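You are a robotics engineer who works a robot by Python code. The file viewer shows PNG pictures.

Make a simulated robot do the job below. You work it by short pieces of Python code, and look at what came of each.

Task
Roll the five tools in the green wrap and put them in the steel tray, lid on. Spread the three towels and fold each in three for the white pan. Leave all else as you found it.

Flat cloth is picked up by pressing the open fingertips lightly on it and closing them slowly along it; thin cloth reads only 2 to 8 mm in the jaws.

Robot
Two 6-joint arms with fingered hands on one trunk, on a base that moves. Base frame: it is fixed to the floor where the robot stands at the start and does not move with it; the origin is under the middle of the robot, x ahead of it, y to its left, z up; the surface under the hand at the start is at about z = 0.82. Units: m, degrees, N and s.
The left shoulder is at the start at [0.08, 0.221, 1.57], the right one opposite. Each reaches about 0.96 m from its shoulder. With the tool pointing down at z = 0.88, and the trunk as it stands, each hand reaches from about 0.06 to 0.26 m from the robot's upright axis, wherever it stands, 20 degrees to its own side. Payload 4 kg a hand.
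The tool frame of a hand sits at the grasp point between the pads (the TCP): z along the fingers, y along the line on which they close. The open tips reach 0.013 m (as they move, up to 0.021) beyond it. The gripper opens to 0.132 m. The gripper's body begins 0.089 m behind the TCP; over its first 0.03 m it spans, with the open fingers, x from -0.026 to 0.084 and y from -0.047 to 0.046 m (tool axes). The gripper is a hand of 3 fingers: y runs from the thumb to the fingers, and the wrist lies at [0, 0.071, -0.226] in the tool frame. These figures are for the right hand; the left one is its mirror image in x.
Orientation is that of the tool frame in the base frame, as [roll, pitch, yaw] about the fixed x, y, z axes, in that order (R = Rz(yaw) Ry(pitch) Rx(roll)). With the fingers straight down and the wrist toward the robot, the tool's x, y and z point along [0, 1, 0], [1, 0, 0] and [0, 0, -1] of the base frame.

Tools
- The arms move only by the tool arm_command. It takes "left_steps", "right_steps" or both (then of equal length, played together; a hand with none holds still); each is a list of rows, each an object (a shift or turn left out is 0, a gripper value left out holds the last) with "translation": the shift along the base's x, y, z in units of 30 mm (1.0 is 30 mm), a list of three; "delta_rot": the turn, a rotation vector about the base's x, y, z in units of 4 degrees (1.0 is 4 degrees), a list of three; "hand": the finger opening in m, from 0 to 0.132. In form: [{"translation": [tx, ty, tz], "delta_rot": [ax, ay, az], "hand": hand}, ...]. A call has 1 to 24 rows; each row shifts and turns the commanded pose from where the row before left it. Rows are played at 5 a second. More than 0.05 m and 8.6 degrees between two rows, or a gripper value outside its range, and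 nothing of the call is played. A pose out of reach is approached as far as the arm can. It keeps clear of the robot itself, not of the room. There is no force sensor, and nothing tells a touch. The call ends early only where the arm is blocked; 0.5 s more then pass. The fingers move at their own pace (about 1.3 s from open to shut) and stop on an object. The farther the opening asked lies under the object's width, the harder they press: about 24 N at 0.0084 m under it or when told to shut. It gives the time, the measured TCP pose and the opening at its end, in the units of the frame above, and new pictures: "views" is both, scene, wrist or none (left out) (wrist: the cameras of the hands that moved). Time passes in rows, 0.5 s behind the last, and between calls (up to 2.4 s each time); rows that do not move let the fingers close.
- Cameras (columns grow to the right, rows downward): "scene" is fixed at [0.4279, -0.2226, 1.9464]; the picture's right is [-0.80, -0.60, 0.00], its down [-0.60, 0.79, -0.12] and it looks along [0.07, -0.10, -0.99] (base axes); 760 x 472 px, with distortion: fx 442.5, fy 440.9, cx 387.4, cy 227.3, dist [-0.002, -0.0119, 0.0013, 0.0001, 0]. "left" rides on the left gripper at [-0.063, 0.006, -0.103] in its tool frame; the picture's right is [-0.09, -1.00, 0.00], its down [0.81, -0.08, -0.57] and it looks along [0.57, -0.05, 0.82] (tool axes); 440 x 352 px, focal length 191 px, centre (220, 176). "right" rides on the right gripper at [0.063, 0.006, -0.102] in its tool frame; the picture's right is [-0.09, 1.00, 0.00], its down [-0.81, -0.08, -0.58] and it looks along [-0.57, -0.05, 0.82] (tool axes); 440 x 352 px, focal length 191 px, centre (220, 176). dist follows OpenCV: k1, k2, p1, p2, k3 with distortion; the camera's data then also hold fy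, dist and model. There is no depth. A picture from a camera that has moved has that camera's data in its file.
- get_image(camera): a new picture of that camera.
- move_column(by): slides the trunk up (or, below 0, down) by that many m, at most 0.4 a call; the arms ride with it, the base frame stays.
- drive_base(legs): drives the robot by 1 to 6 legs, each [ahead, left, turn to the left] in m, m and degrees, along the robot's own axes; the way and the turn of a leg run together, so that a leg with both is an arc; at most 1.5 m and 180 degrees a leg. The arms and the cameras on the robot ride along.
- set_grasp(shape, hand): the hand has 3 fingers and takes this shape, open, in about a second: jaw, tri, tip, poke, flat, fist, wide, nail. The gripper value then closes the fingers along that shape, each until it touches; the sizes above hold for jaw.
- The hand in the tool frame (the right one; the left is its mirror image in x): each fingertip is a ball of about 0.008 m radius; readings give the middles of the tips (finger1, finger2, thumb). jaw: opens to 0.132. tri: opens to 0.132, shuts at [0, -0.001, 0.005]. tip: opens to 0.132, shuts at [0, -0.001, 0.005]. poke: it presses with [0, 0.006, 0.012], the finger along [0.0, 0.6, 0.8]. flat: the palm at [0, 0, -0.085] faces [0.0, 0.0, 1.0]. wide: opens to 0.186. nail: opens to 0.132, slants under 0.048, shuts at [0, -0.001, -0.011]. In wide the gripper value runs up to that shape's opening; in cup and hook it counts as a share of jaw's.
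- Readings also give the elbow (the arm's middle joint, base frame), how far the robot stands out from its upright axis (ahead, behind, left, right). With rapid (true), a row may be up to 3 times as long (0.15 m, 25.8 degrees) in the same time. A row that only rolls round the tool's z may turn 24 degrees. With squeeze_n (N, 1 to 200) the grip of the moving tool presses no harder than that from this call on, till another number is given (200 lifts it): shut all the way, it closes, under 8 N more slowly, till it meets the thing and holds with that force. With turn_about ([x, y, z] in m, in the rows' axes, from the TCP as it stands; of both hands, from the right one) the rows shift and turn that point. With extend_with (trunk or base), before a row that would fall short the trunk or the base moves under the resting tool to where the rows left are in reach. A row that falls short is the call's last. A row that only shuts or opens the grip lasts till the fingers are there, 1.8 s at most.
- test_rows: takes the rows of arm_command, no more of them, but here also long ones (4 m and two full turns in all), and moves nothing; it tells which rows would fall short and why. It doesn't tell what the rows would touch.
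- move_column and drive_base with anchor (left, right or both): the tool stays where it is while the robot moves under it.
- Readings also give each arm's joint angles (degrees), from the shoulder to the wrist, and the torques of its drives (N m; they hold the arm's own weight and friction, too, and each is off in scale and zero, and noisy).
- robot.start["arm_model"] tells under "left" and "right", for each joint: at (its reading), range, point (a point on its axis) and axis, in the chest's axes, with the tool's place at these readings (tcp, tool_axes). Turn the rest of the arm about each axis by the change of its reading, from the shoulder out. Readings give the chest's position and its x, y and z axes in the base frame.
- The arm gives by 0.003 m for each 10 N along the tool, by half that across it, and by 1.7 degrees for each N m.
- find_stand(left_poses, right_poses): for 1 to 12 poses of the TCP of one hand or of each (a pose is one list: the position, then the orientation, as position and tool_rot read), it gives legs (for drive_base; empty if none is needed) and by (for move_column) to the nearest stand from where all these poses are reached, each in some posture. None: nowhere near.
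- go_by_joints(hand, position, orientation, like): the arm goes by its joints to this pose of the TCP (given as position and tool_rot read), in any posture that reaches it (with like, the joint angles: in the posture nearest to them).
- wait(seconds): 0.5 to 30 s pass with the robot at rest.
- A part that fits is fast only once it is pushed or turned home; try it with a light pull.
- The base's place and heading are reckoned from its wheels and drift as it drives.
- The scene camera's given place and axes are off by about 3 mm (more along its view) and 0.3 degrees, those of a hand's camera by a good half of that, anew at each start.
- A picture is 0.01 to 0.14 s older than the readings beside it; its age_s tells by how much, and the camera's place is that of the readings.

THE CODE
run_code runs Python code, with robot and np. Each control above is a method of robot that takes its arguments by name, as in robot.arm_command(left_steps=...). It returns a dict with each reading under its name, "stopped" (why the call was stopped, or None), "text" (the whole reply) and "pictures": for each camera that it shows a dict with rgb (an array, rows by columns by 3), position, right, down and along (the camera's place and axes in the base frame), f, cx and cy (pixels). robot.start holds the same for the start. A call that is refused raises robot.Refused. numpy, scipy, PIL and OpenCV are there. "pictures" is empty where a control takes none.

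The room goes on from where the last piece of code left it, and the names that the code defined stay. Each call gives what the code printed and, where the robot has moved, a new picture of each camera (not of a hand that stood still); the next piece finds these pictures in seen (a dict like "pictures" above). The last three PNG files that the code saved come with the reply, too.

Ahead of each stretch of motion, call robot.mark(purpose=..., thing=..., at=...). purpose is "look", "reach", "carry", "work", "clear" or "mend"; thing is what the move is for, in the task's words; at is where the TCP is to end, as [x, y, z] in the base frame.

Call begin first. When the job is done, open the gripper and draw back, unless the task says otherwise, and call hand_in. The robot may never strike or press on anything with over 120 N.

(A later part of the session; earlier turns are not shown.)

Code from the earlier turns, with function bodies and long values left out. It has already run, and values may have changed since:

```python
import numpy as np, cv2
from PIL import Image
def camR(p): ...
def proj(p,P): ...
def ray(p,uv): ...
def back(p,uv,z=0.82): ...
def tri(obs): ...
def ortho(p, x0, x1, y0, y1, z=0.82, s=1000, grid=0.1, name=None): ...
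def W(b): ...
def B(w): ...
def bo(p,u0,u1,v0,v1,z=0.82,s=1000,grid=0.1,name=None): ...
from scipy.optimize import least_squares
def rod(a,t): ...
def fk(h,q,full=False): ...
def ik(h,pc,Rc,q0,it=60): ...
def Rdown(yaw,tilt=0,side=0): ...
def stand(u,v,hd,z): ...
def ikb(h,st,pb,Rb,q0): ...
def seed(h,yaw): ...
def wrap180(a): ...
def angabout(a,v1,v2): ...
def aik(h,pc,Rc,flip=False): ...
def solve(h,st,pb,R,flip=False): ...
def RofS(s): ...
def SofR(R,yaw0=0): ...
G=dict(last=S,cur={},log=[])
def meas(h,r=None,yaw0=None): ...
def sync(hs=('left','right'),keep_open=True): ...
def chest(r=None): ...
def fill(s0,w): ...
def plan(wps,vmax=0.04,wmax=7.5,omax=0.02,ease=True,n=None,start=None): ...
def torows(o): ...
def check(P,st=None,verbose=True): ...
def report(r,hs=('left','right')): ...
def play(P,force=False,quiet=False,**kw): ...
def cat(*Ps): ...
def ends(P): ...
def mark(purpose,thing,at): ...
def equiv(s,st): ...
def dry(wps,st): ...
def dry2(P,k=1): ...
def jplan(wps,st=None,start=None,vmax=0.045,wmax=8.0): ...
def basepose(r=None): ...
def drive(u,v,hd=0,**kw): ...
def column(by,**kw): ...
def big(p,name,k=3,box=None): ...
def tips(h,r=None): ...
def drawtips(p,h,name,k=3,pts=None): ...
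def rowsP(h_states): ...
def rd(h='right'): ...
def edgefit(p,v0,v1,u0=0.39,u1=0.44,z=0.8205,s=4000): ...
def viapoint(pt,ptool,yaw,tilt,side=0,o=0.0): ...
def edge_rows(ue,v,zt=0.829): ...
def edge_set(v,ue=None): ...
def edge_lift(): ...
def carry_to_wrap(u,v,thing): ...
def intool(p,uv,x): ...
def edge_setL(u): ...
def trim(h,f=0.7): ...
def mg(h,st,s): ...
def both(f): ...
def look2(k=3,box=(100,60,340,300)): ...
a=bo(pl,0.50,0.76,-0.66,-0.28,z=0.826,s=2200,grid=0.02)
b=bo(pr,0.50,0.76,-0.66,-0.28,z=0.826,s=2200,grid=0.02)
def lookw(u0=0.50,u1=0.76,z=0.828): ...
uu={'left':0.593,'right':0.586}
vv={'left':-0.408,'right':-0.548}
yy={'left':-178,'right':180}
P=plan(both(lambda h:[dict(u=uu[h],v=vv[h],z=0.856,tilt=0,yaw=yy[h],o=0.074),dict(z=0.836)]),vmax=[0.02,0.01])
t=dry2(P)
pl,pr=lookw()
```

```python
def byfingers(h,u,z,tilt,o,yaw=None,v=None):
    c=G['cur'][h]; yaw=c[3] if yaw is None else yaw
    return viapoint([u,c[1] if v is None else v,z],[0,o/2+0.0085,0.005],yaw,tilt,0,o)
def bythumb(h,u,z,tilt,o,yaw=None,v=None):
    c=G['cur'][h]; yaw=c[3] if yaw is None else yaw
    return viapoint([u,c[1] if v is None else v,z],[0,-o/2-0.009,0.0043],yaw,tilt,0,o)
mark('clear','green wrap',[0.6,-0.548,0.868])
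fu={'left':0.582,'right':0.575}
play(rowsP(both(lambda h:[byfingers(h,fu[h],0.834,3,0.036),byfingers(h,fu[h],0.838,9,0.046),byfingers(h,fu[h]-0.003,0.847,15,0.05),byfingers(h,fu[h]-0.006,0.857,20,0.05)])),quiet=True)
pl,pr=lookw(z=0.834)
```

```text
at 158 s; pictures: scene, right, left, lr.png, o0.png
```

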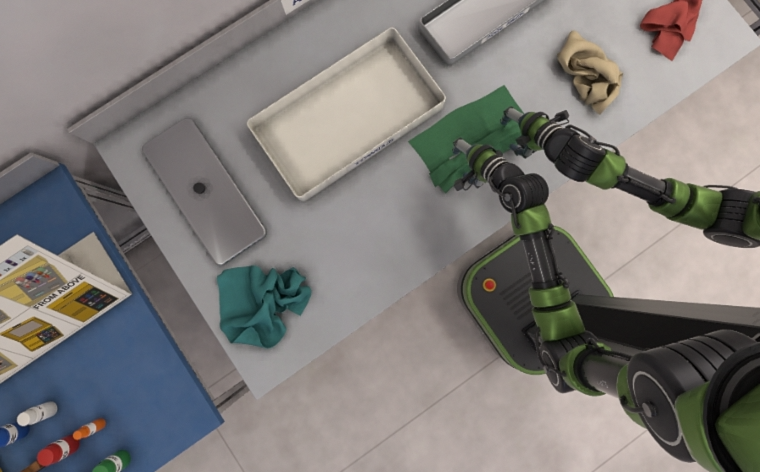

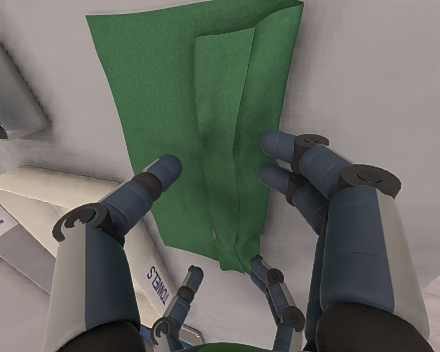

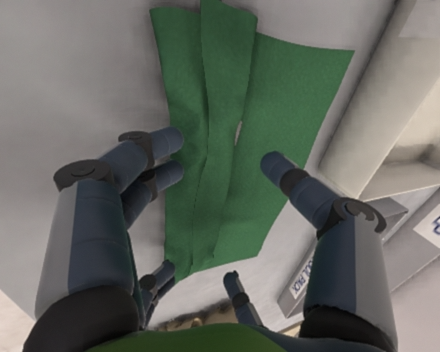

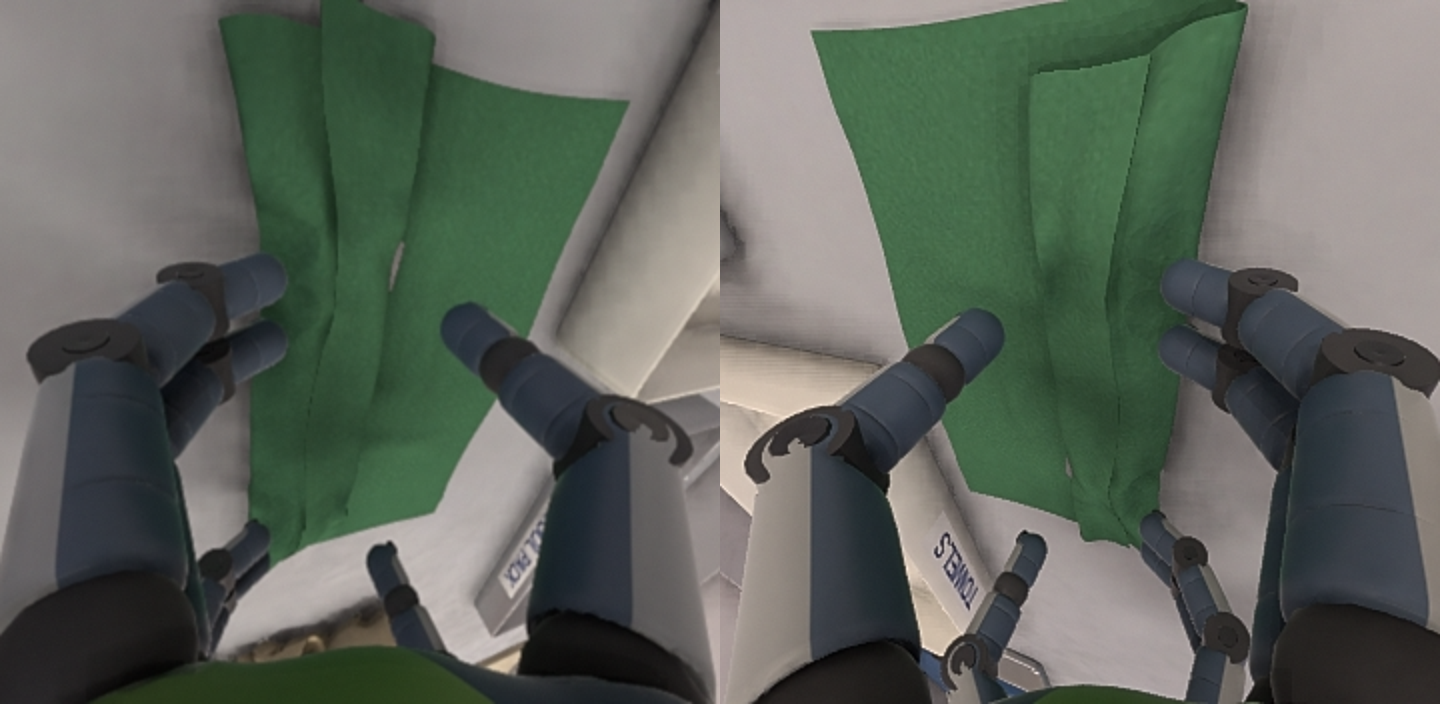

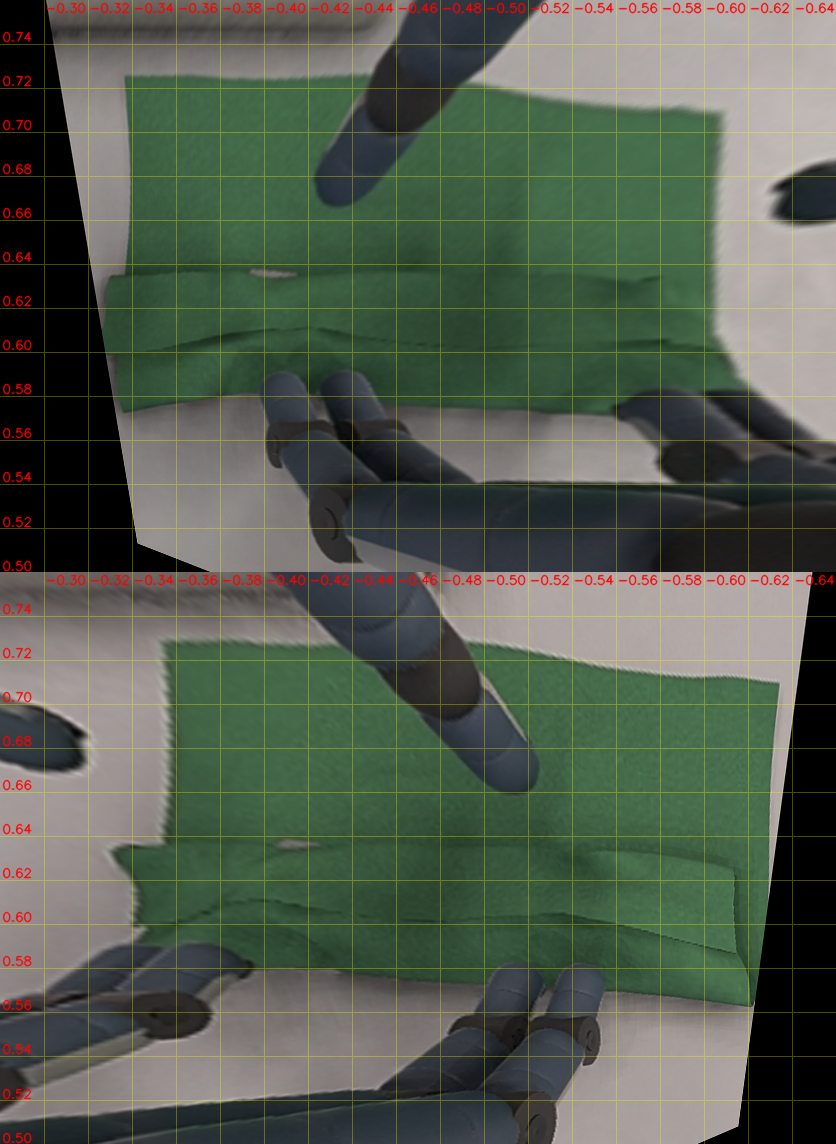

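```python
trim('left',0.5);trim('right',0.5)
mark('work','green wrap',[0.66,-0.548,0.845])
fu={'left':0.618,'right':0.612}
play(rowsP(both(lambda h:[byfingers(h,fu[h]-0.02,0.858,20,0.05),byfingers(h,fu[h],0.851,20,0.05),byfingers(h,fu[h],0.843,20,0.05),byfingers(h,fu[h],0.839,20,0.05)])),quiet=True);rd('left');rd()
play(rowsP(both(lambda h:[byfingers(h,fu[h]+d,z,20,0.05) for d,z in((0.006,0.839),(0.012,0.838),(0.018,0.836),(0.024,0.834))])),quiet=True);rd('left');rd()
pl,pr=lookw(z=0.83)
```

```text
left t 159.6 tcp [ 0.6463 -0.4053  0.8565] err [-1.4  0.5  1.3] open 0.0496 tips z [0.8403 0.8405 0.8648] y [0.0333, 0.0338, -0.0342] tq 7.32 5.99
right t 159.6 tcp [ 0.6434 -0.5479  0.8547] err [ 1.6  0.3 -0.5] open 0.0495 tips z [0.8391 0.8393 0.8626] y [0.0326, 0.0333, -0.0342] tq 7.06 7.7
left t 161.2 tcp [ 0.6714 -0.4056  0.8503] err [-0.4 -0.8  0.1] open 0.0499 tips z [0.834  0.8343 0.8586] y [0.0333, 0.0338, -0.0342] tq 9.56 7.51
right t 161.2 tcp [ 0.6659 -0.5482  0.8513] err [0.2 0.1 1.1] open 0.0497 tips z [0.8354 0.8346 0.8591] y [0.0318, 0.0342, -0.0342] tq 7.99 6.37
at 161 s; pictures: scene, right, left, lr.png, o0.png
```

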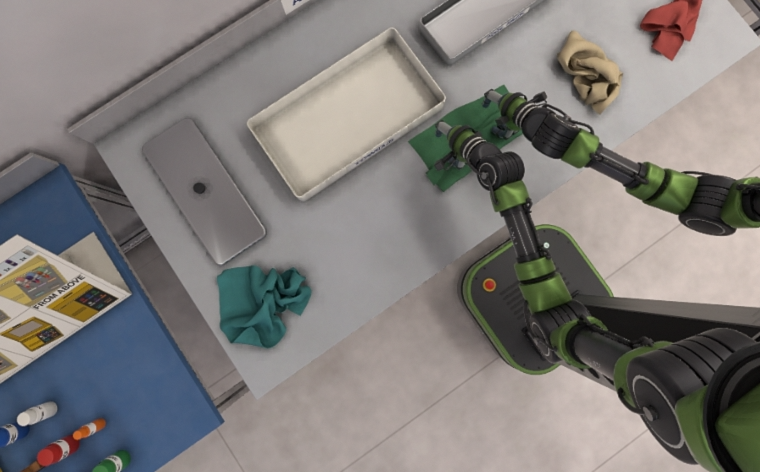

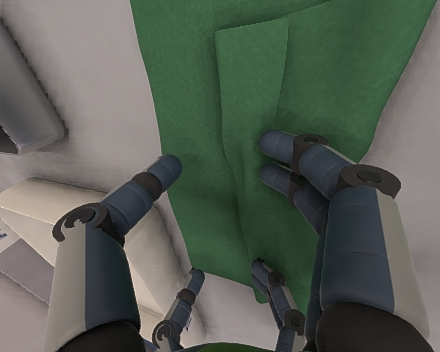

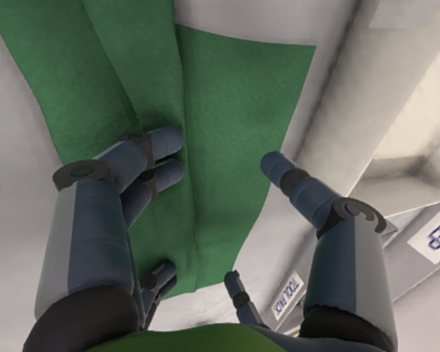

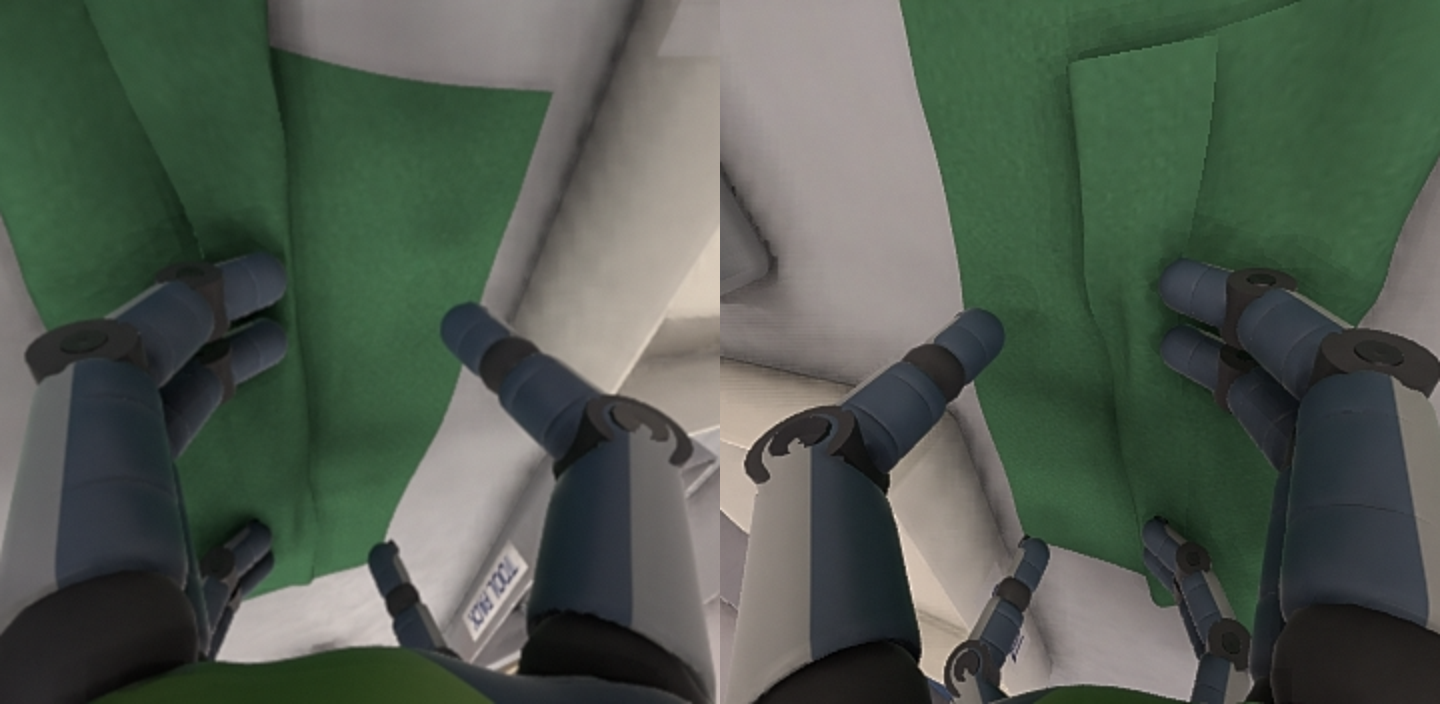

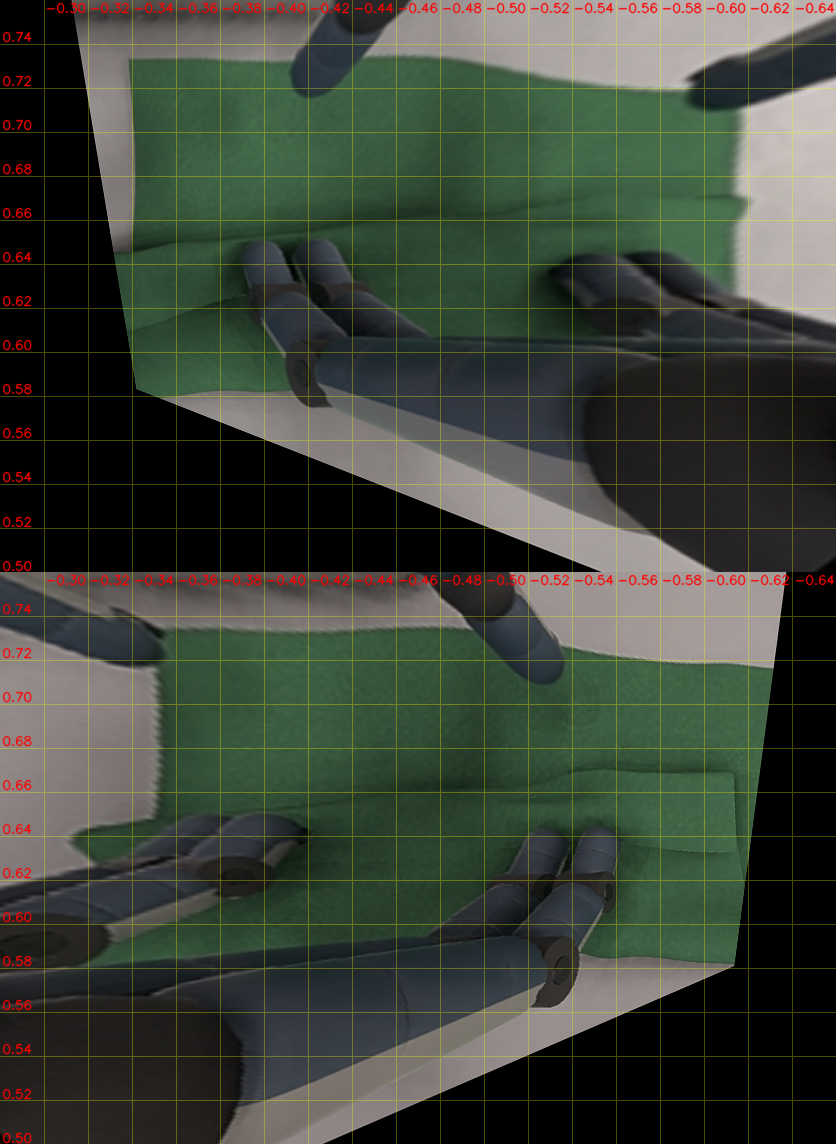

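```python
def bytips(h,fu,fz,tu,tz,v=None,yaw=None):
    c=G['cur'][h]; yaw=c[3] if yaw is None else yaw
    s=np.hypot(tu-fu,tz-fz); tilt=np.degrees(np.arctan2(tz-fz-0.0007,tu-fu))
    return viapoint([(fu+tu)/2,c[1] if v is None else v,(fz+tz)/2],[0,-0.0003,0.0047],yaw,tilt,0,max(0,s-0.0175))
mark('reach','green wrap',[0.618,-0.548,0.838])
tu={'left':0.631,'right':0.638}
P=plan(both(lambda h:[dict(dz=0.016,du=-0.005),bytips(h,0.60,0.858,tu[h],0.854)]),vmax=0.02,wmax=7,omax=0.012)
play(P,quiet=True)
pl,pr=lookw(z=0.829)
```

```text
at 164 s; pictures: scene, right, left, lr.png, o0.png
```

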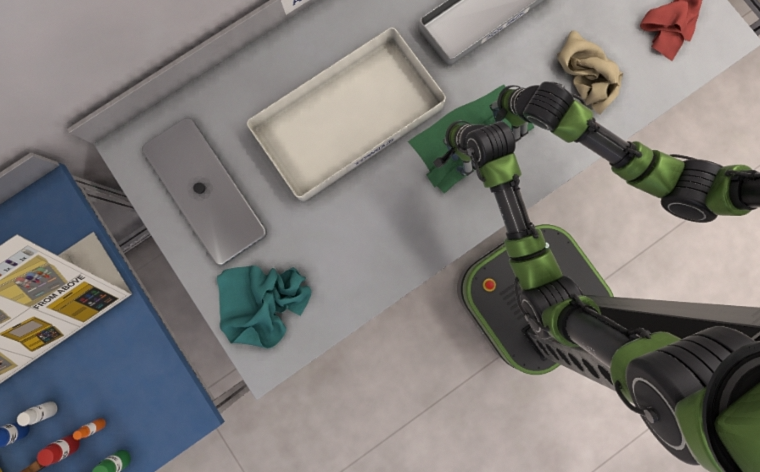

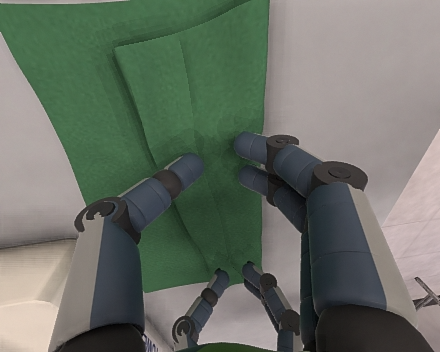

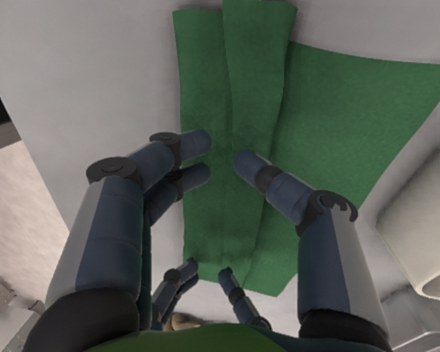

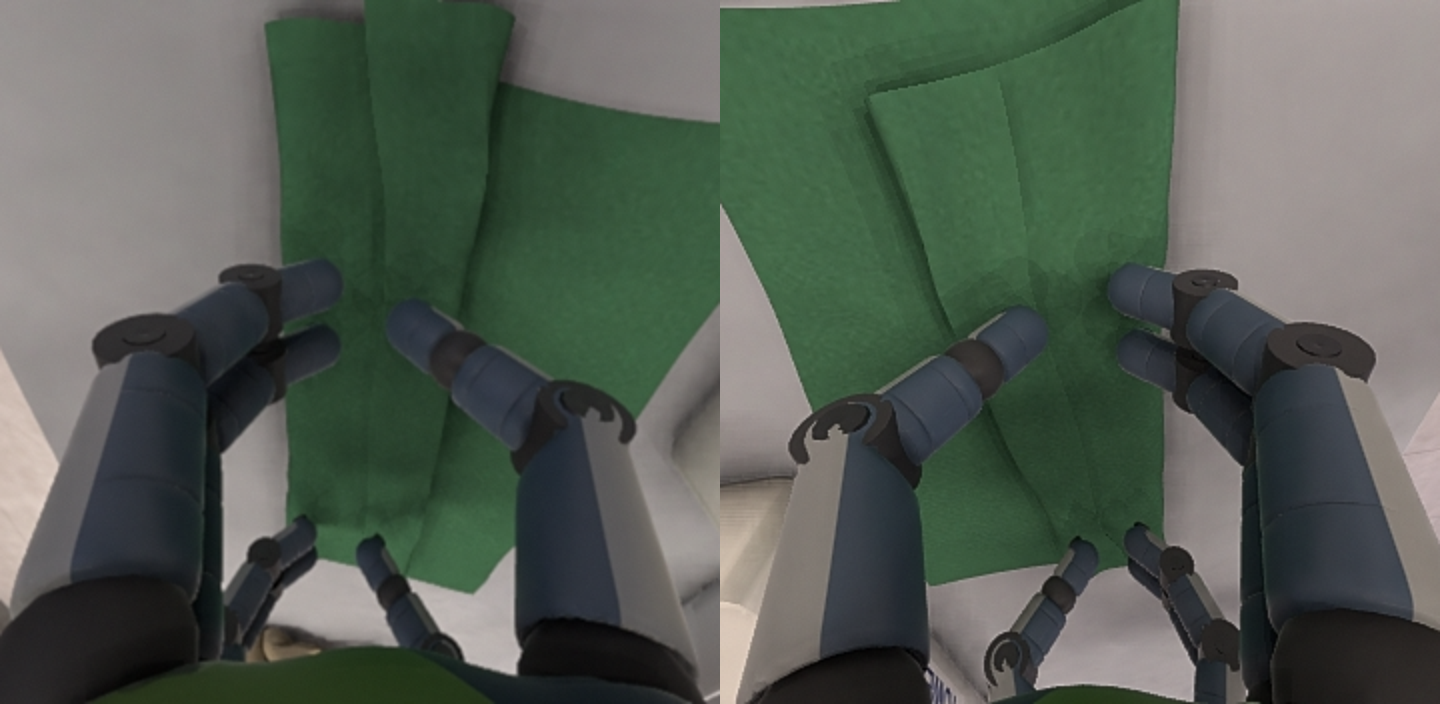

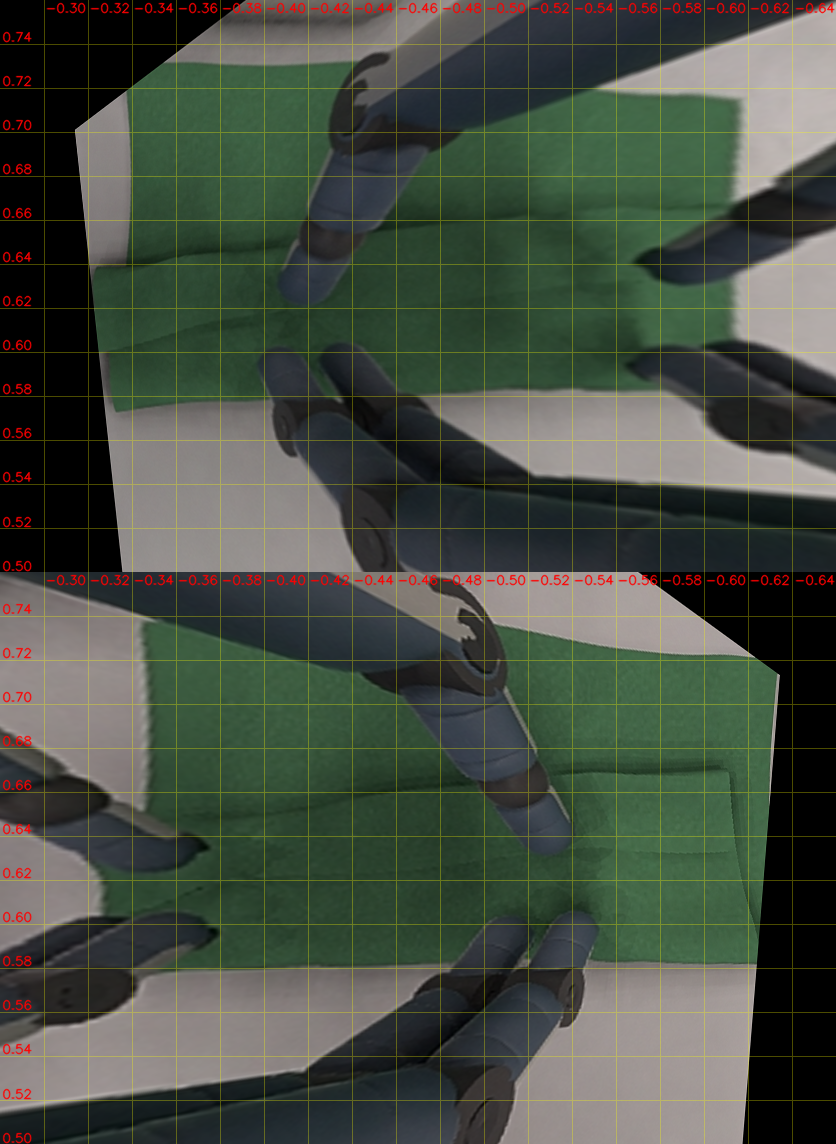

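```python
mark('work','green wrap',[0.655,-0.548,0.835])
tu={'left':0.625,'right':0.638};fu={'left':0.595,'right':0.602};tz0={'left':0.8325,'right':0.830}
play(rowsP(both(lambda h:[bytips(h,fu[h],0.846,tu[h],tz0[h]+0.011),bytips(h,fu[h],0.838,tu[h],tz0[h]+0.003),bytips(h,fu[h],0.835,tu[h],tz0[h])])),quiet=True,squeeze_n=24);rd('left');rd()
def tzf(h,d): return np.interp(tu[h]+d,[0.632,0.648],[tz0[h],0.827])
play(rowsP(both(lambda h:[bytips(h,fu[h],0.835,tu[h]+d,tzf(h,d)) for d in np.arange(0.007,0.043,0.007)])),quiet=True);rd('left');rd()
print(np.round(tips('left'),3),np.round(tips('right'),3))
pl,pr=lookw(z=0.826)
```

```text
left t 165.0 tcp [ 0.6115 -0.4045  0.8397] err [1.3 0.2 1.2] open 0.013 tips z [0.8355 0.8358 0.834 ] y [0.014, 0.0132, -0.0148] tq 9.46 5.27
right t 165.0 tcp [ 0.6224 -0.5466  0.8399] err [2.  1.7 2.7] open 0.0207 tips z [0.8375 0.8369 0.8345] y [0.0186, 0.0168, -0.017] tq 7.92 4.95
left t 167.2 tcp [ 0.6316 -0.4064  0.8387] err [ 0.4 -1.7  3. ] open 0.061 tips z [0.8375 0.8375 0.8308] y [0.0348, 0.0345, -0.0437] tq 8.82 3.52
right t 167.2 tcp [ 0.6428 -0.5459  0.8414] err [1.6 2.4 5.7] open 0.067 tips z [0.8397 0.8398 0.8334] y [0.0373, 0.0381, -0.0469] tq 6.9 2.21
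[[ 0.596 -0.396  0.837]
 [ 0.597 -0.42   0.837]
 [ 0.675 -0.405  0.831]] [[ 0.605 -0.557  0.84 ]
 [ 0.604 -0.534  0.84 ]
 [ 0.689 -0.546  0.833]]
at 167 s; pictures: scene, right, left, lr.png, o0.png
```

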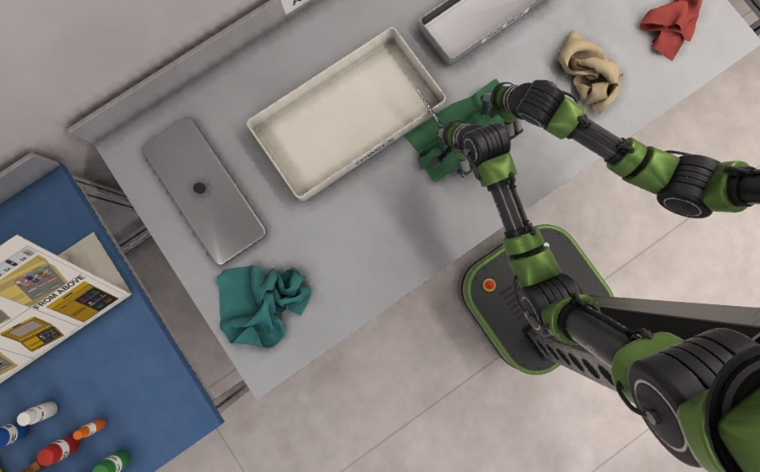

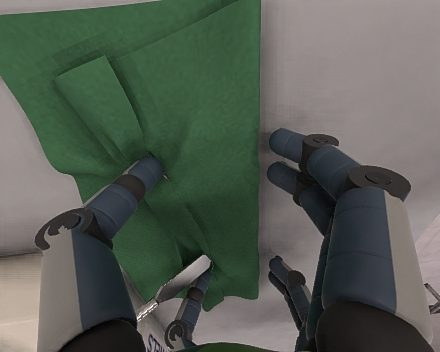

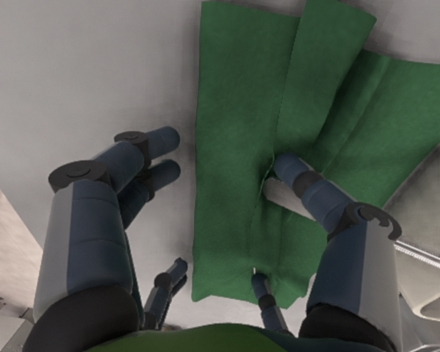

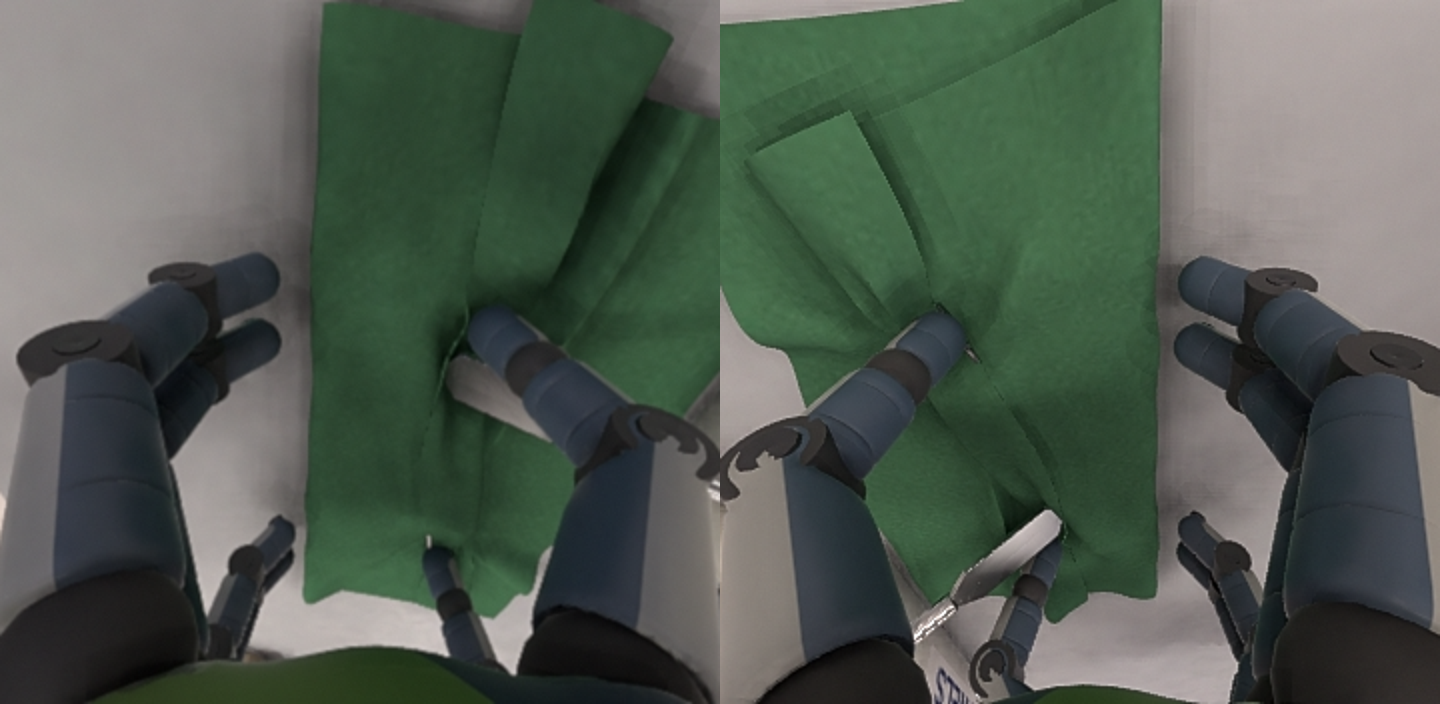

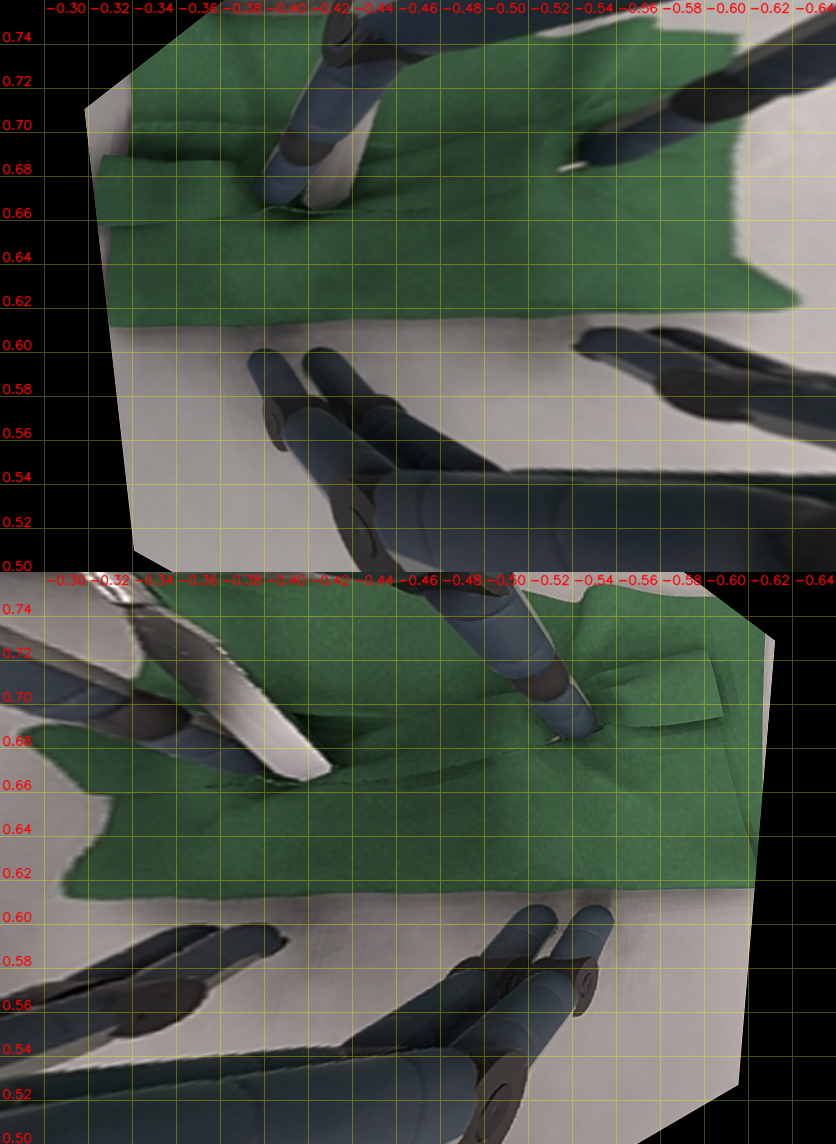

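```python
ps=robot.get_image(camera='scene')['pictures']['scene']
big(ps,'s0.png',7,(385,55,545,200));big(pl,'l0.png',4,(180,60,440,340));big(pr,'r0.png',4,(40,100,320,352))
```

```text
at 167 s; pictures: s0.png, l0.png, r0.png
```

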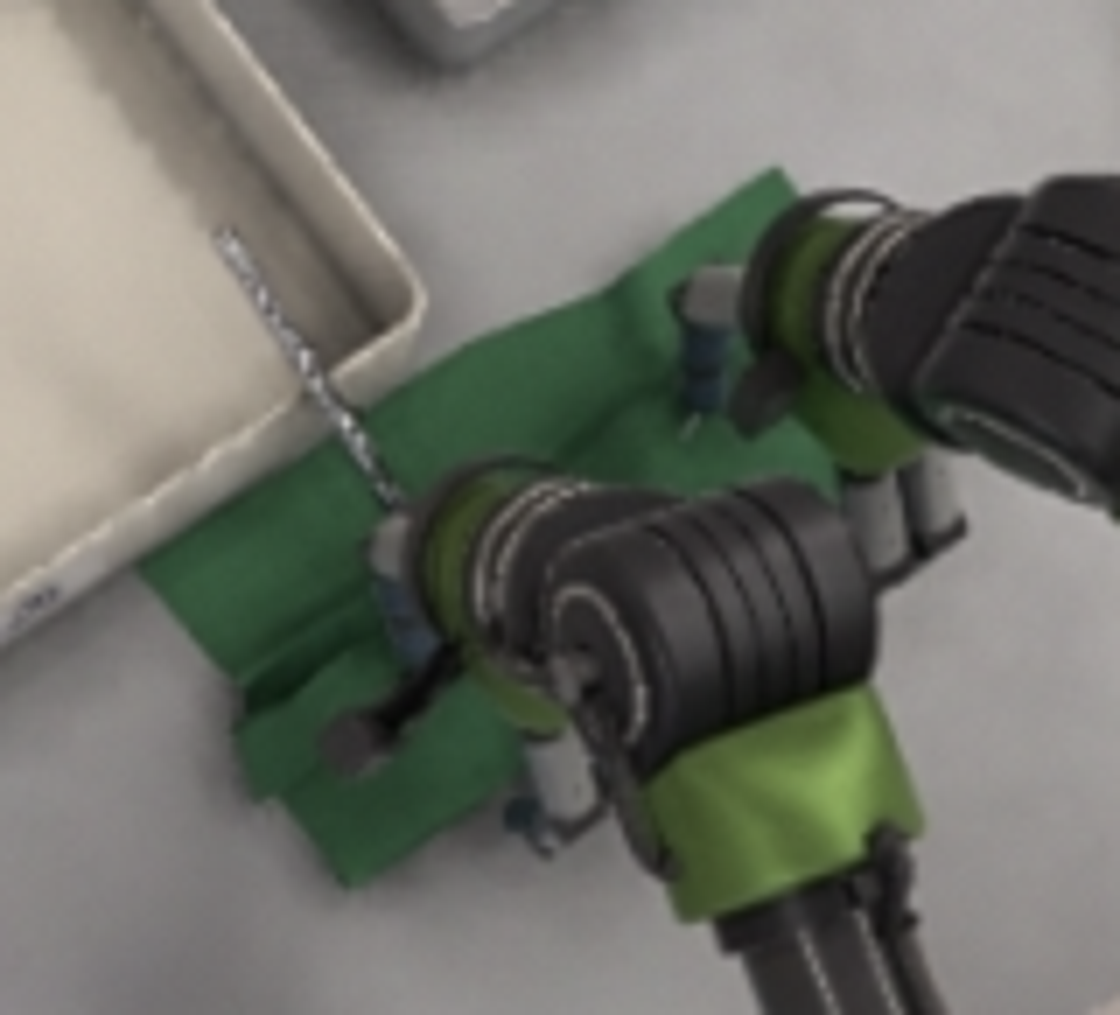

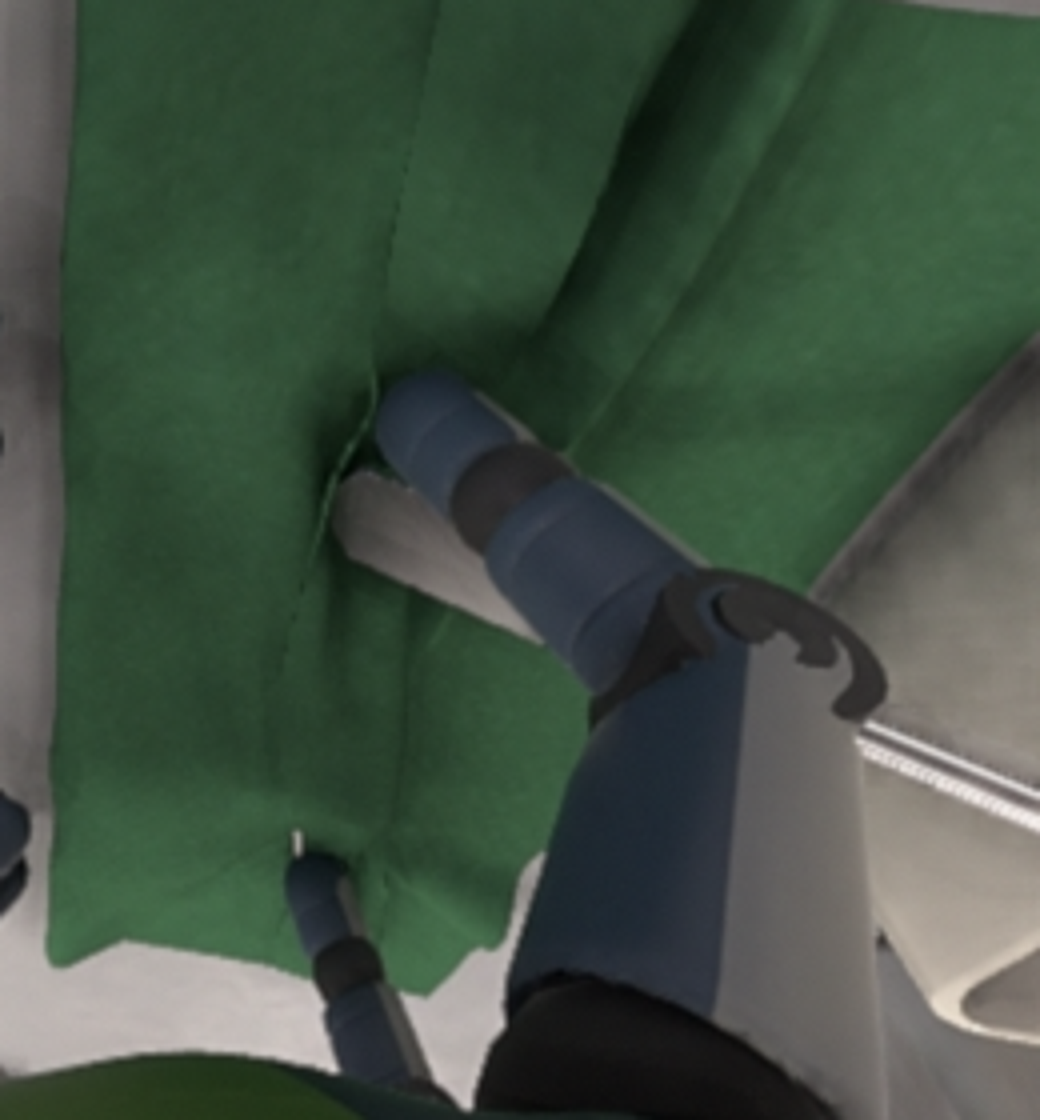

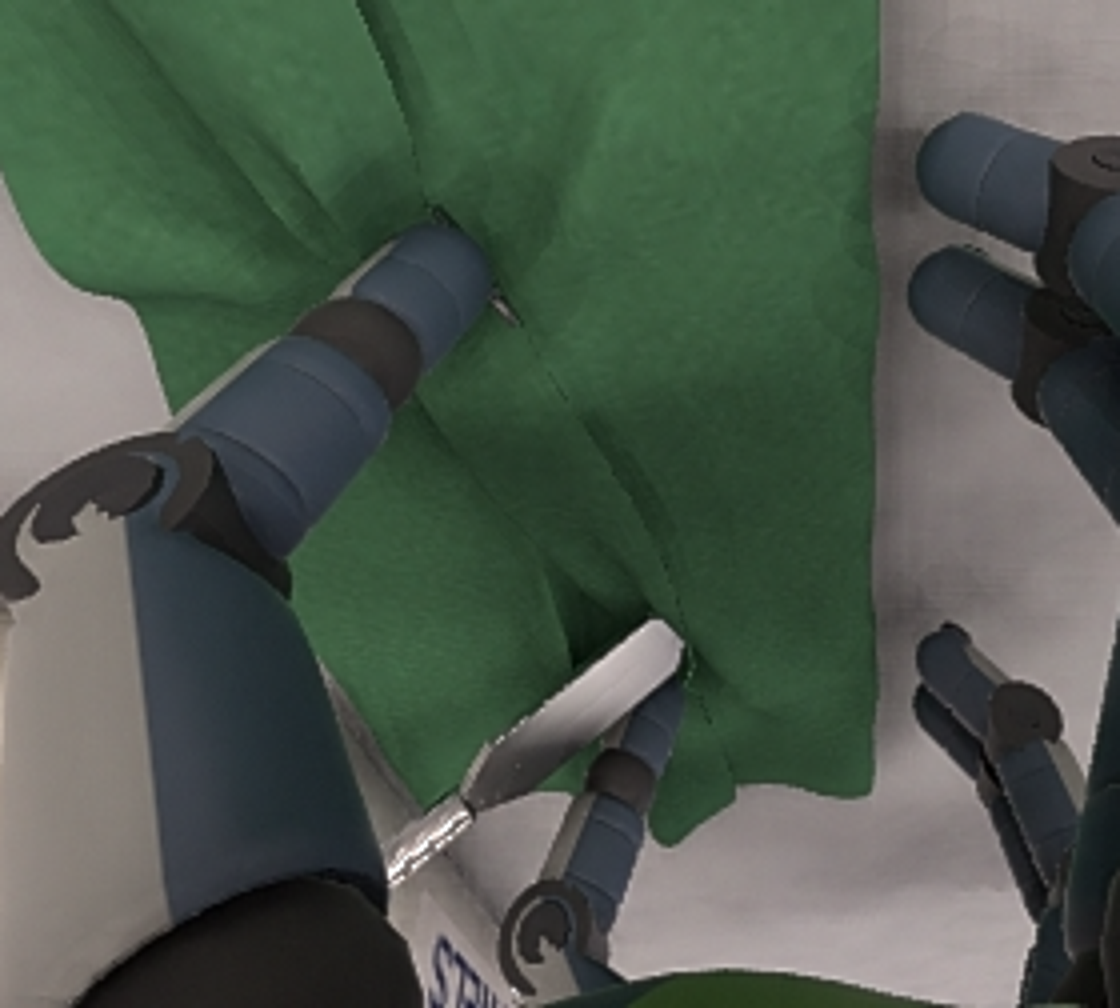

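```python
# scene camera corrected to the robot's present reckoning (offset seen on the bench plane)
def fixscene(p,du=-0.007,dv=0.0):
    q=dict(p); q['position']=np.array(p['position'])+W([du,dv,0]); return q
psf=fixscene(ps)
T0,e=tri([(pl,(180+338/4,60+505/4)),(pr,(40+675/4,100+630/4))]);T0=B(T0);print('blade tip',np.round(T0,4),e)
def resid(x):
    d=np.array([np.cos(x[0])*np.cos(x[1]),np.cos(x[0])*np.sin(x[1]),np.sin(x[0])]); t=x[2:5]
    r=[proj(pr,W(t+0.061*d))-(40+466/4,100+803/4), proj(psf,W(t+0.185*d))-(385+222/7-.5,55+229/7-.5), proj(pl,W(t))-(180+338/4,60+505/4),proj(pr,W(t))-(40+675/4,100+630/4)]
    L=proj(pl,W(t+np.linspace(0.06,0.185,200)[:,None]*d))
    r.append([np.linalg.norm(L-q,axis=1).min() for q in((180+870/4,60+742/4),(180+1035/4,60+815/4))])
    return np.concatenate(r)
s=least_squares(resid,np.r_[0.6,0,T0]);x=s.x;print(np.round(s.fun,1))
d=np.array([np.cos(x[0])*np.cos(x[1]),np.cos(x[0])*np.sin(x[1]),np.sin(x[0])]);T0=x[2:5]
print('incline',np.degrees(x[:2]),'tip',np.round(T0,4),'end',np.round(T0+0.185*d,4))
for L in(0.09,0.105,0.12,0.135):print(L,np.round(T0+L*d,4))
print('rim corner',np.round(B(tri([(psf,(385+420/7-.5,55+303/7-.5)),(pl,(180+945/4,60+1005/4))])[0]),4))
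```

```text
blade tip [ 0.6659 -0.4257  0.8274] [array([0., 0.]), array([0., 0.])]
[ 0.8  1.   0.  -2.6 -0.7  0.1 -0.  -1.6  0.8  0.5]
incline [34.29192431  8.28346572] tip [ 0.6658 -0.4268  0.8263] end [ 0.817  -0.4047  0.9305]
0.09 [ 0.7394 -0.416   0.877 ]
0.105 [ 0.7516 -0.4143  0.8855]
0.12 [ 0.7639 -0.4125  0.8939]
0.135 [ 0.7762 -0.4107  0.9024]
rim corner [ 0.7646 -0.4602  0.8798]
at 167 s; pictures: none, as the robot has not moved
```

```python
mark('mend','green wrap',[0.62,-0.57,0.89])
play(rowsP({'left':[dict(dz=0.004,dv=0.001),dict(dz=0.006,dv=0.005),dict(dz=0.012,dv=0.012,du=-0.004),dict(dz=0.02,dv=0.012,du=-0.008,o=0.04),dict(dz=0.015,dv=0.005,du=-0.008,o=0.026)],
            'right':[dict(dz=0.004),dict(dz=0.006),dict(dz=0.012,du=-0.004),dict(dz=0.02,dv=-0.015,du=-0.008),dict(dz=0.015,dv=-0.02,du=-0.008,o=0.04)]}),quiet=True)
pl,pr=lookw(0.56,0.82,z=0.826)
```

```text
at 169 s; pictures: scene, right, left, lr.png, o0.png
```

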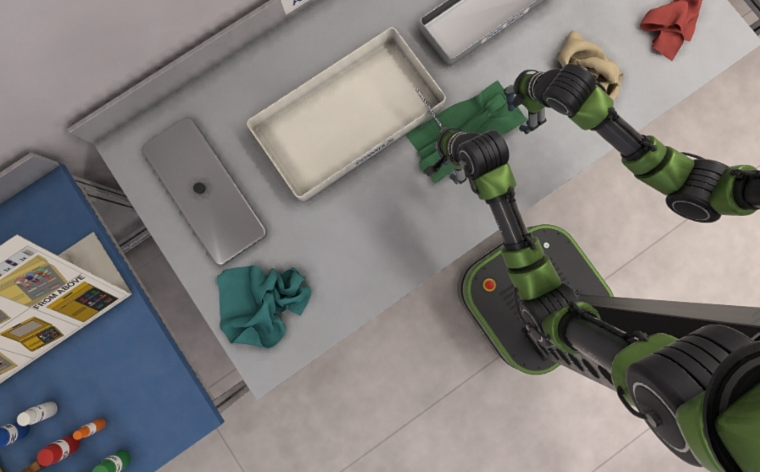

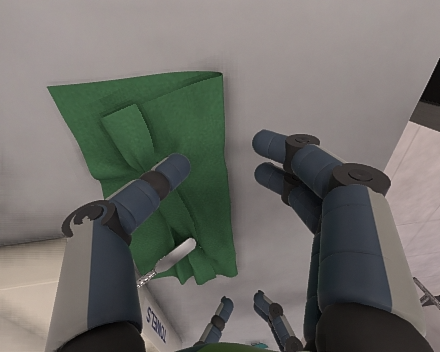

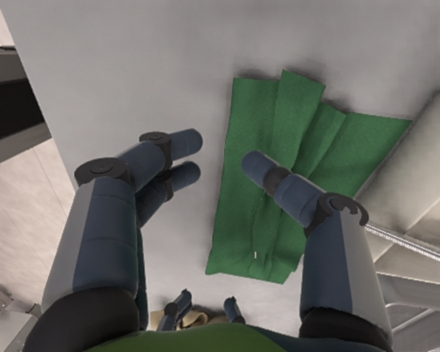

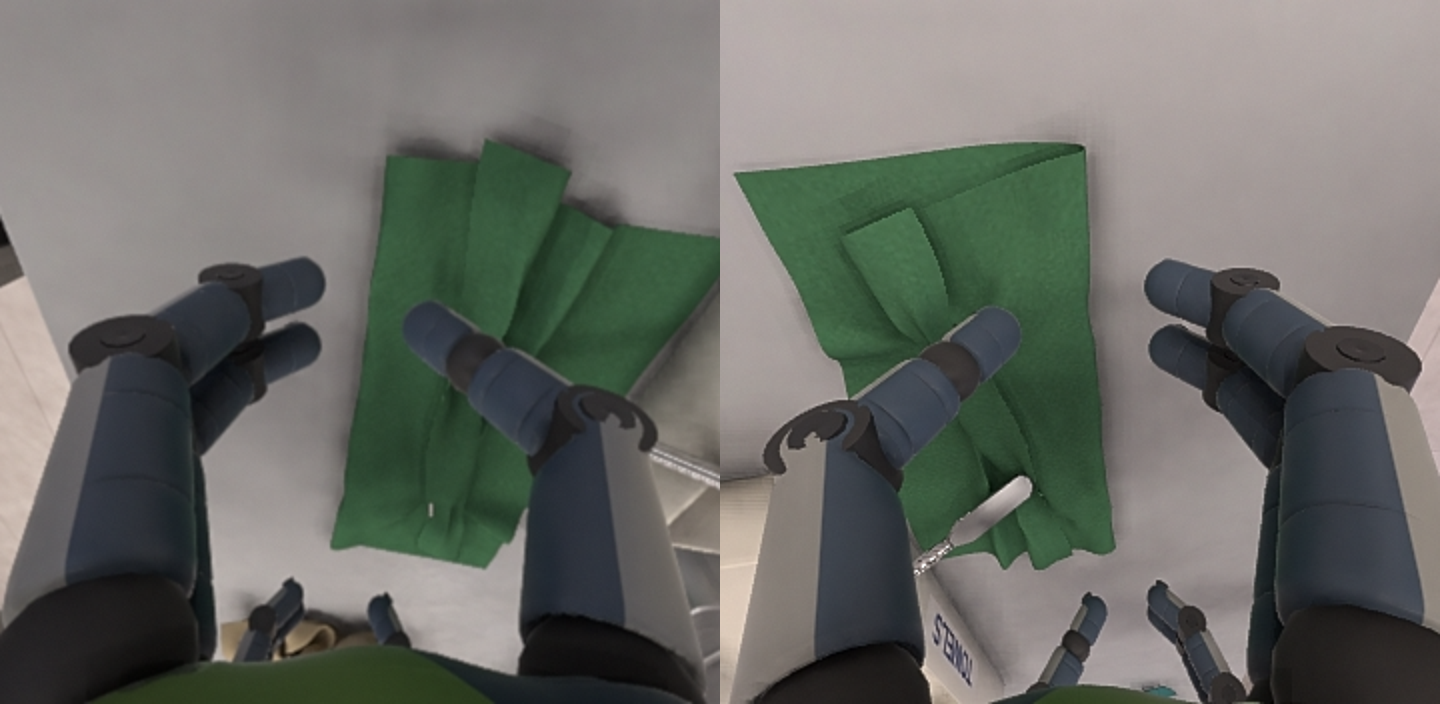

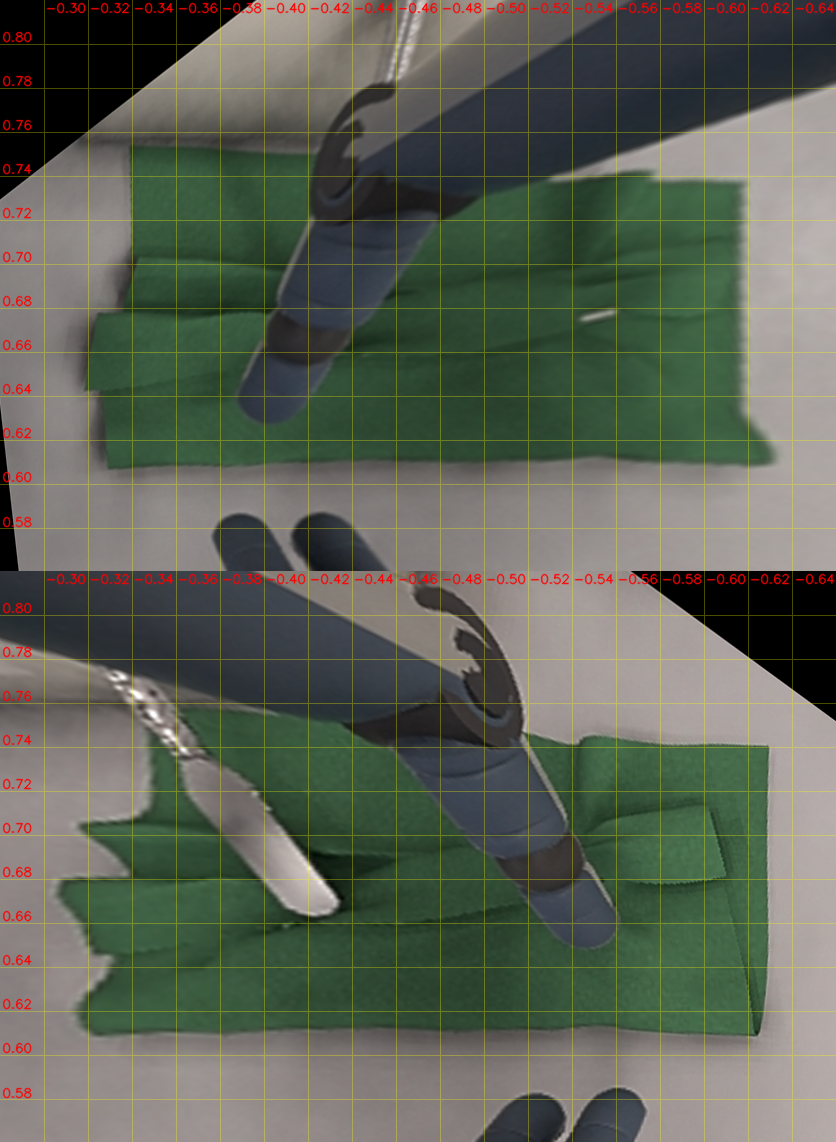

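```python
ps=robot.get_image(camera='scene')['pictures']['scene'];psf=fixscene(ps)
print(proj(pr,W(T0)),proj(pr,W(T0+0.061*d)),proj(psf,W(T0+0.185*d)))
g=T0+0.087*d; Rg=RofS([0,0,0,-81.7,0,34.3])
tcp=g-Rg@np.array([0,0,0.0045]); pre=tcp-0.04*Rg[:,2]
mark('mend','tool (wide spatula)',tcp)
P=plan({'left':[dict(u=0.65,v=-0.385,z=0.925,yaw=-130,tilt=0,side=15),list(pre)+[-81.7,0,34.3,0.028]]})
t=dry2(P);print(t)
assert 'every row' in t
play(P)
pl=robot.get_image(camera='left')['pictures']['left']
drawtips(pl,'left','l0.png',pts=[T0+L*d for L in(0,0.061,0.087,0.115,0.185)])
```

```text
[193.24907858 240.452588  ] [153.69745257 273.65280237] [416.22143807  84.62400396]
left hand would fall short: row 15 (row 15: the arm would meet the other arm; short by 0.005 m and 3.0 degrees; the last pose is in reach with the trunk moved by 0.05 m; with extend_with the robot looks for a place from which the rows are in reach)
Traceback (most recent call last):
  File "code70", line 9, in <module>
    assert 'every row' in t
           ^^^^^^^^^^^^^^^^
AssertionError
at 169 s; pictures: scene
```

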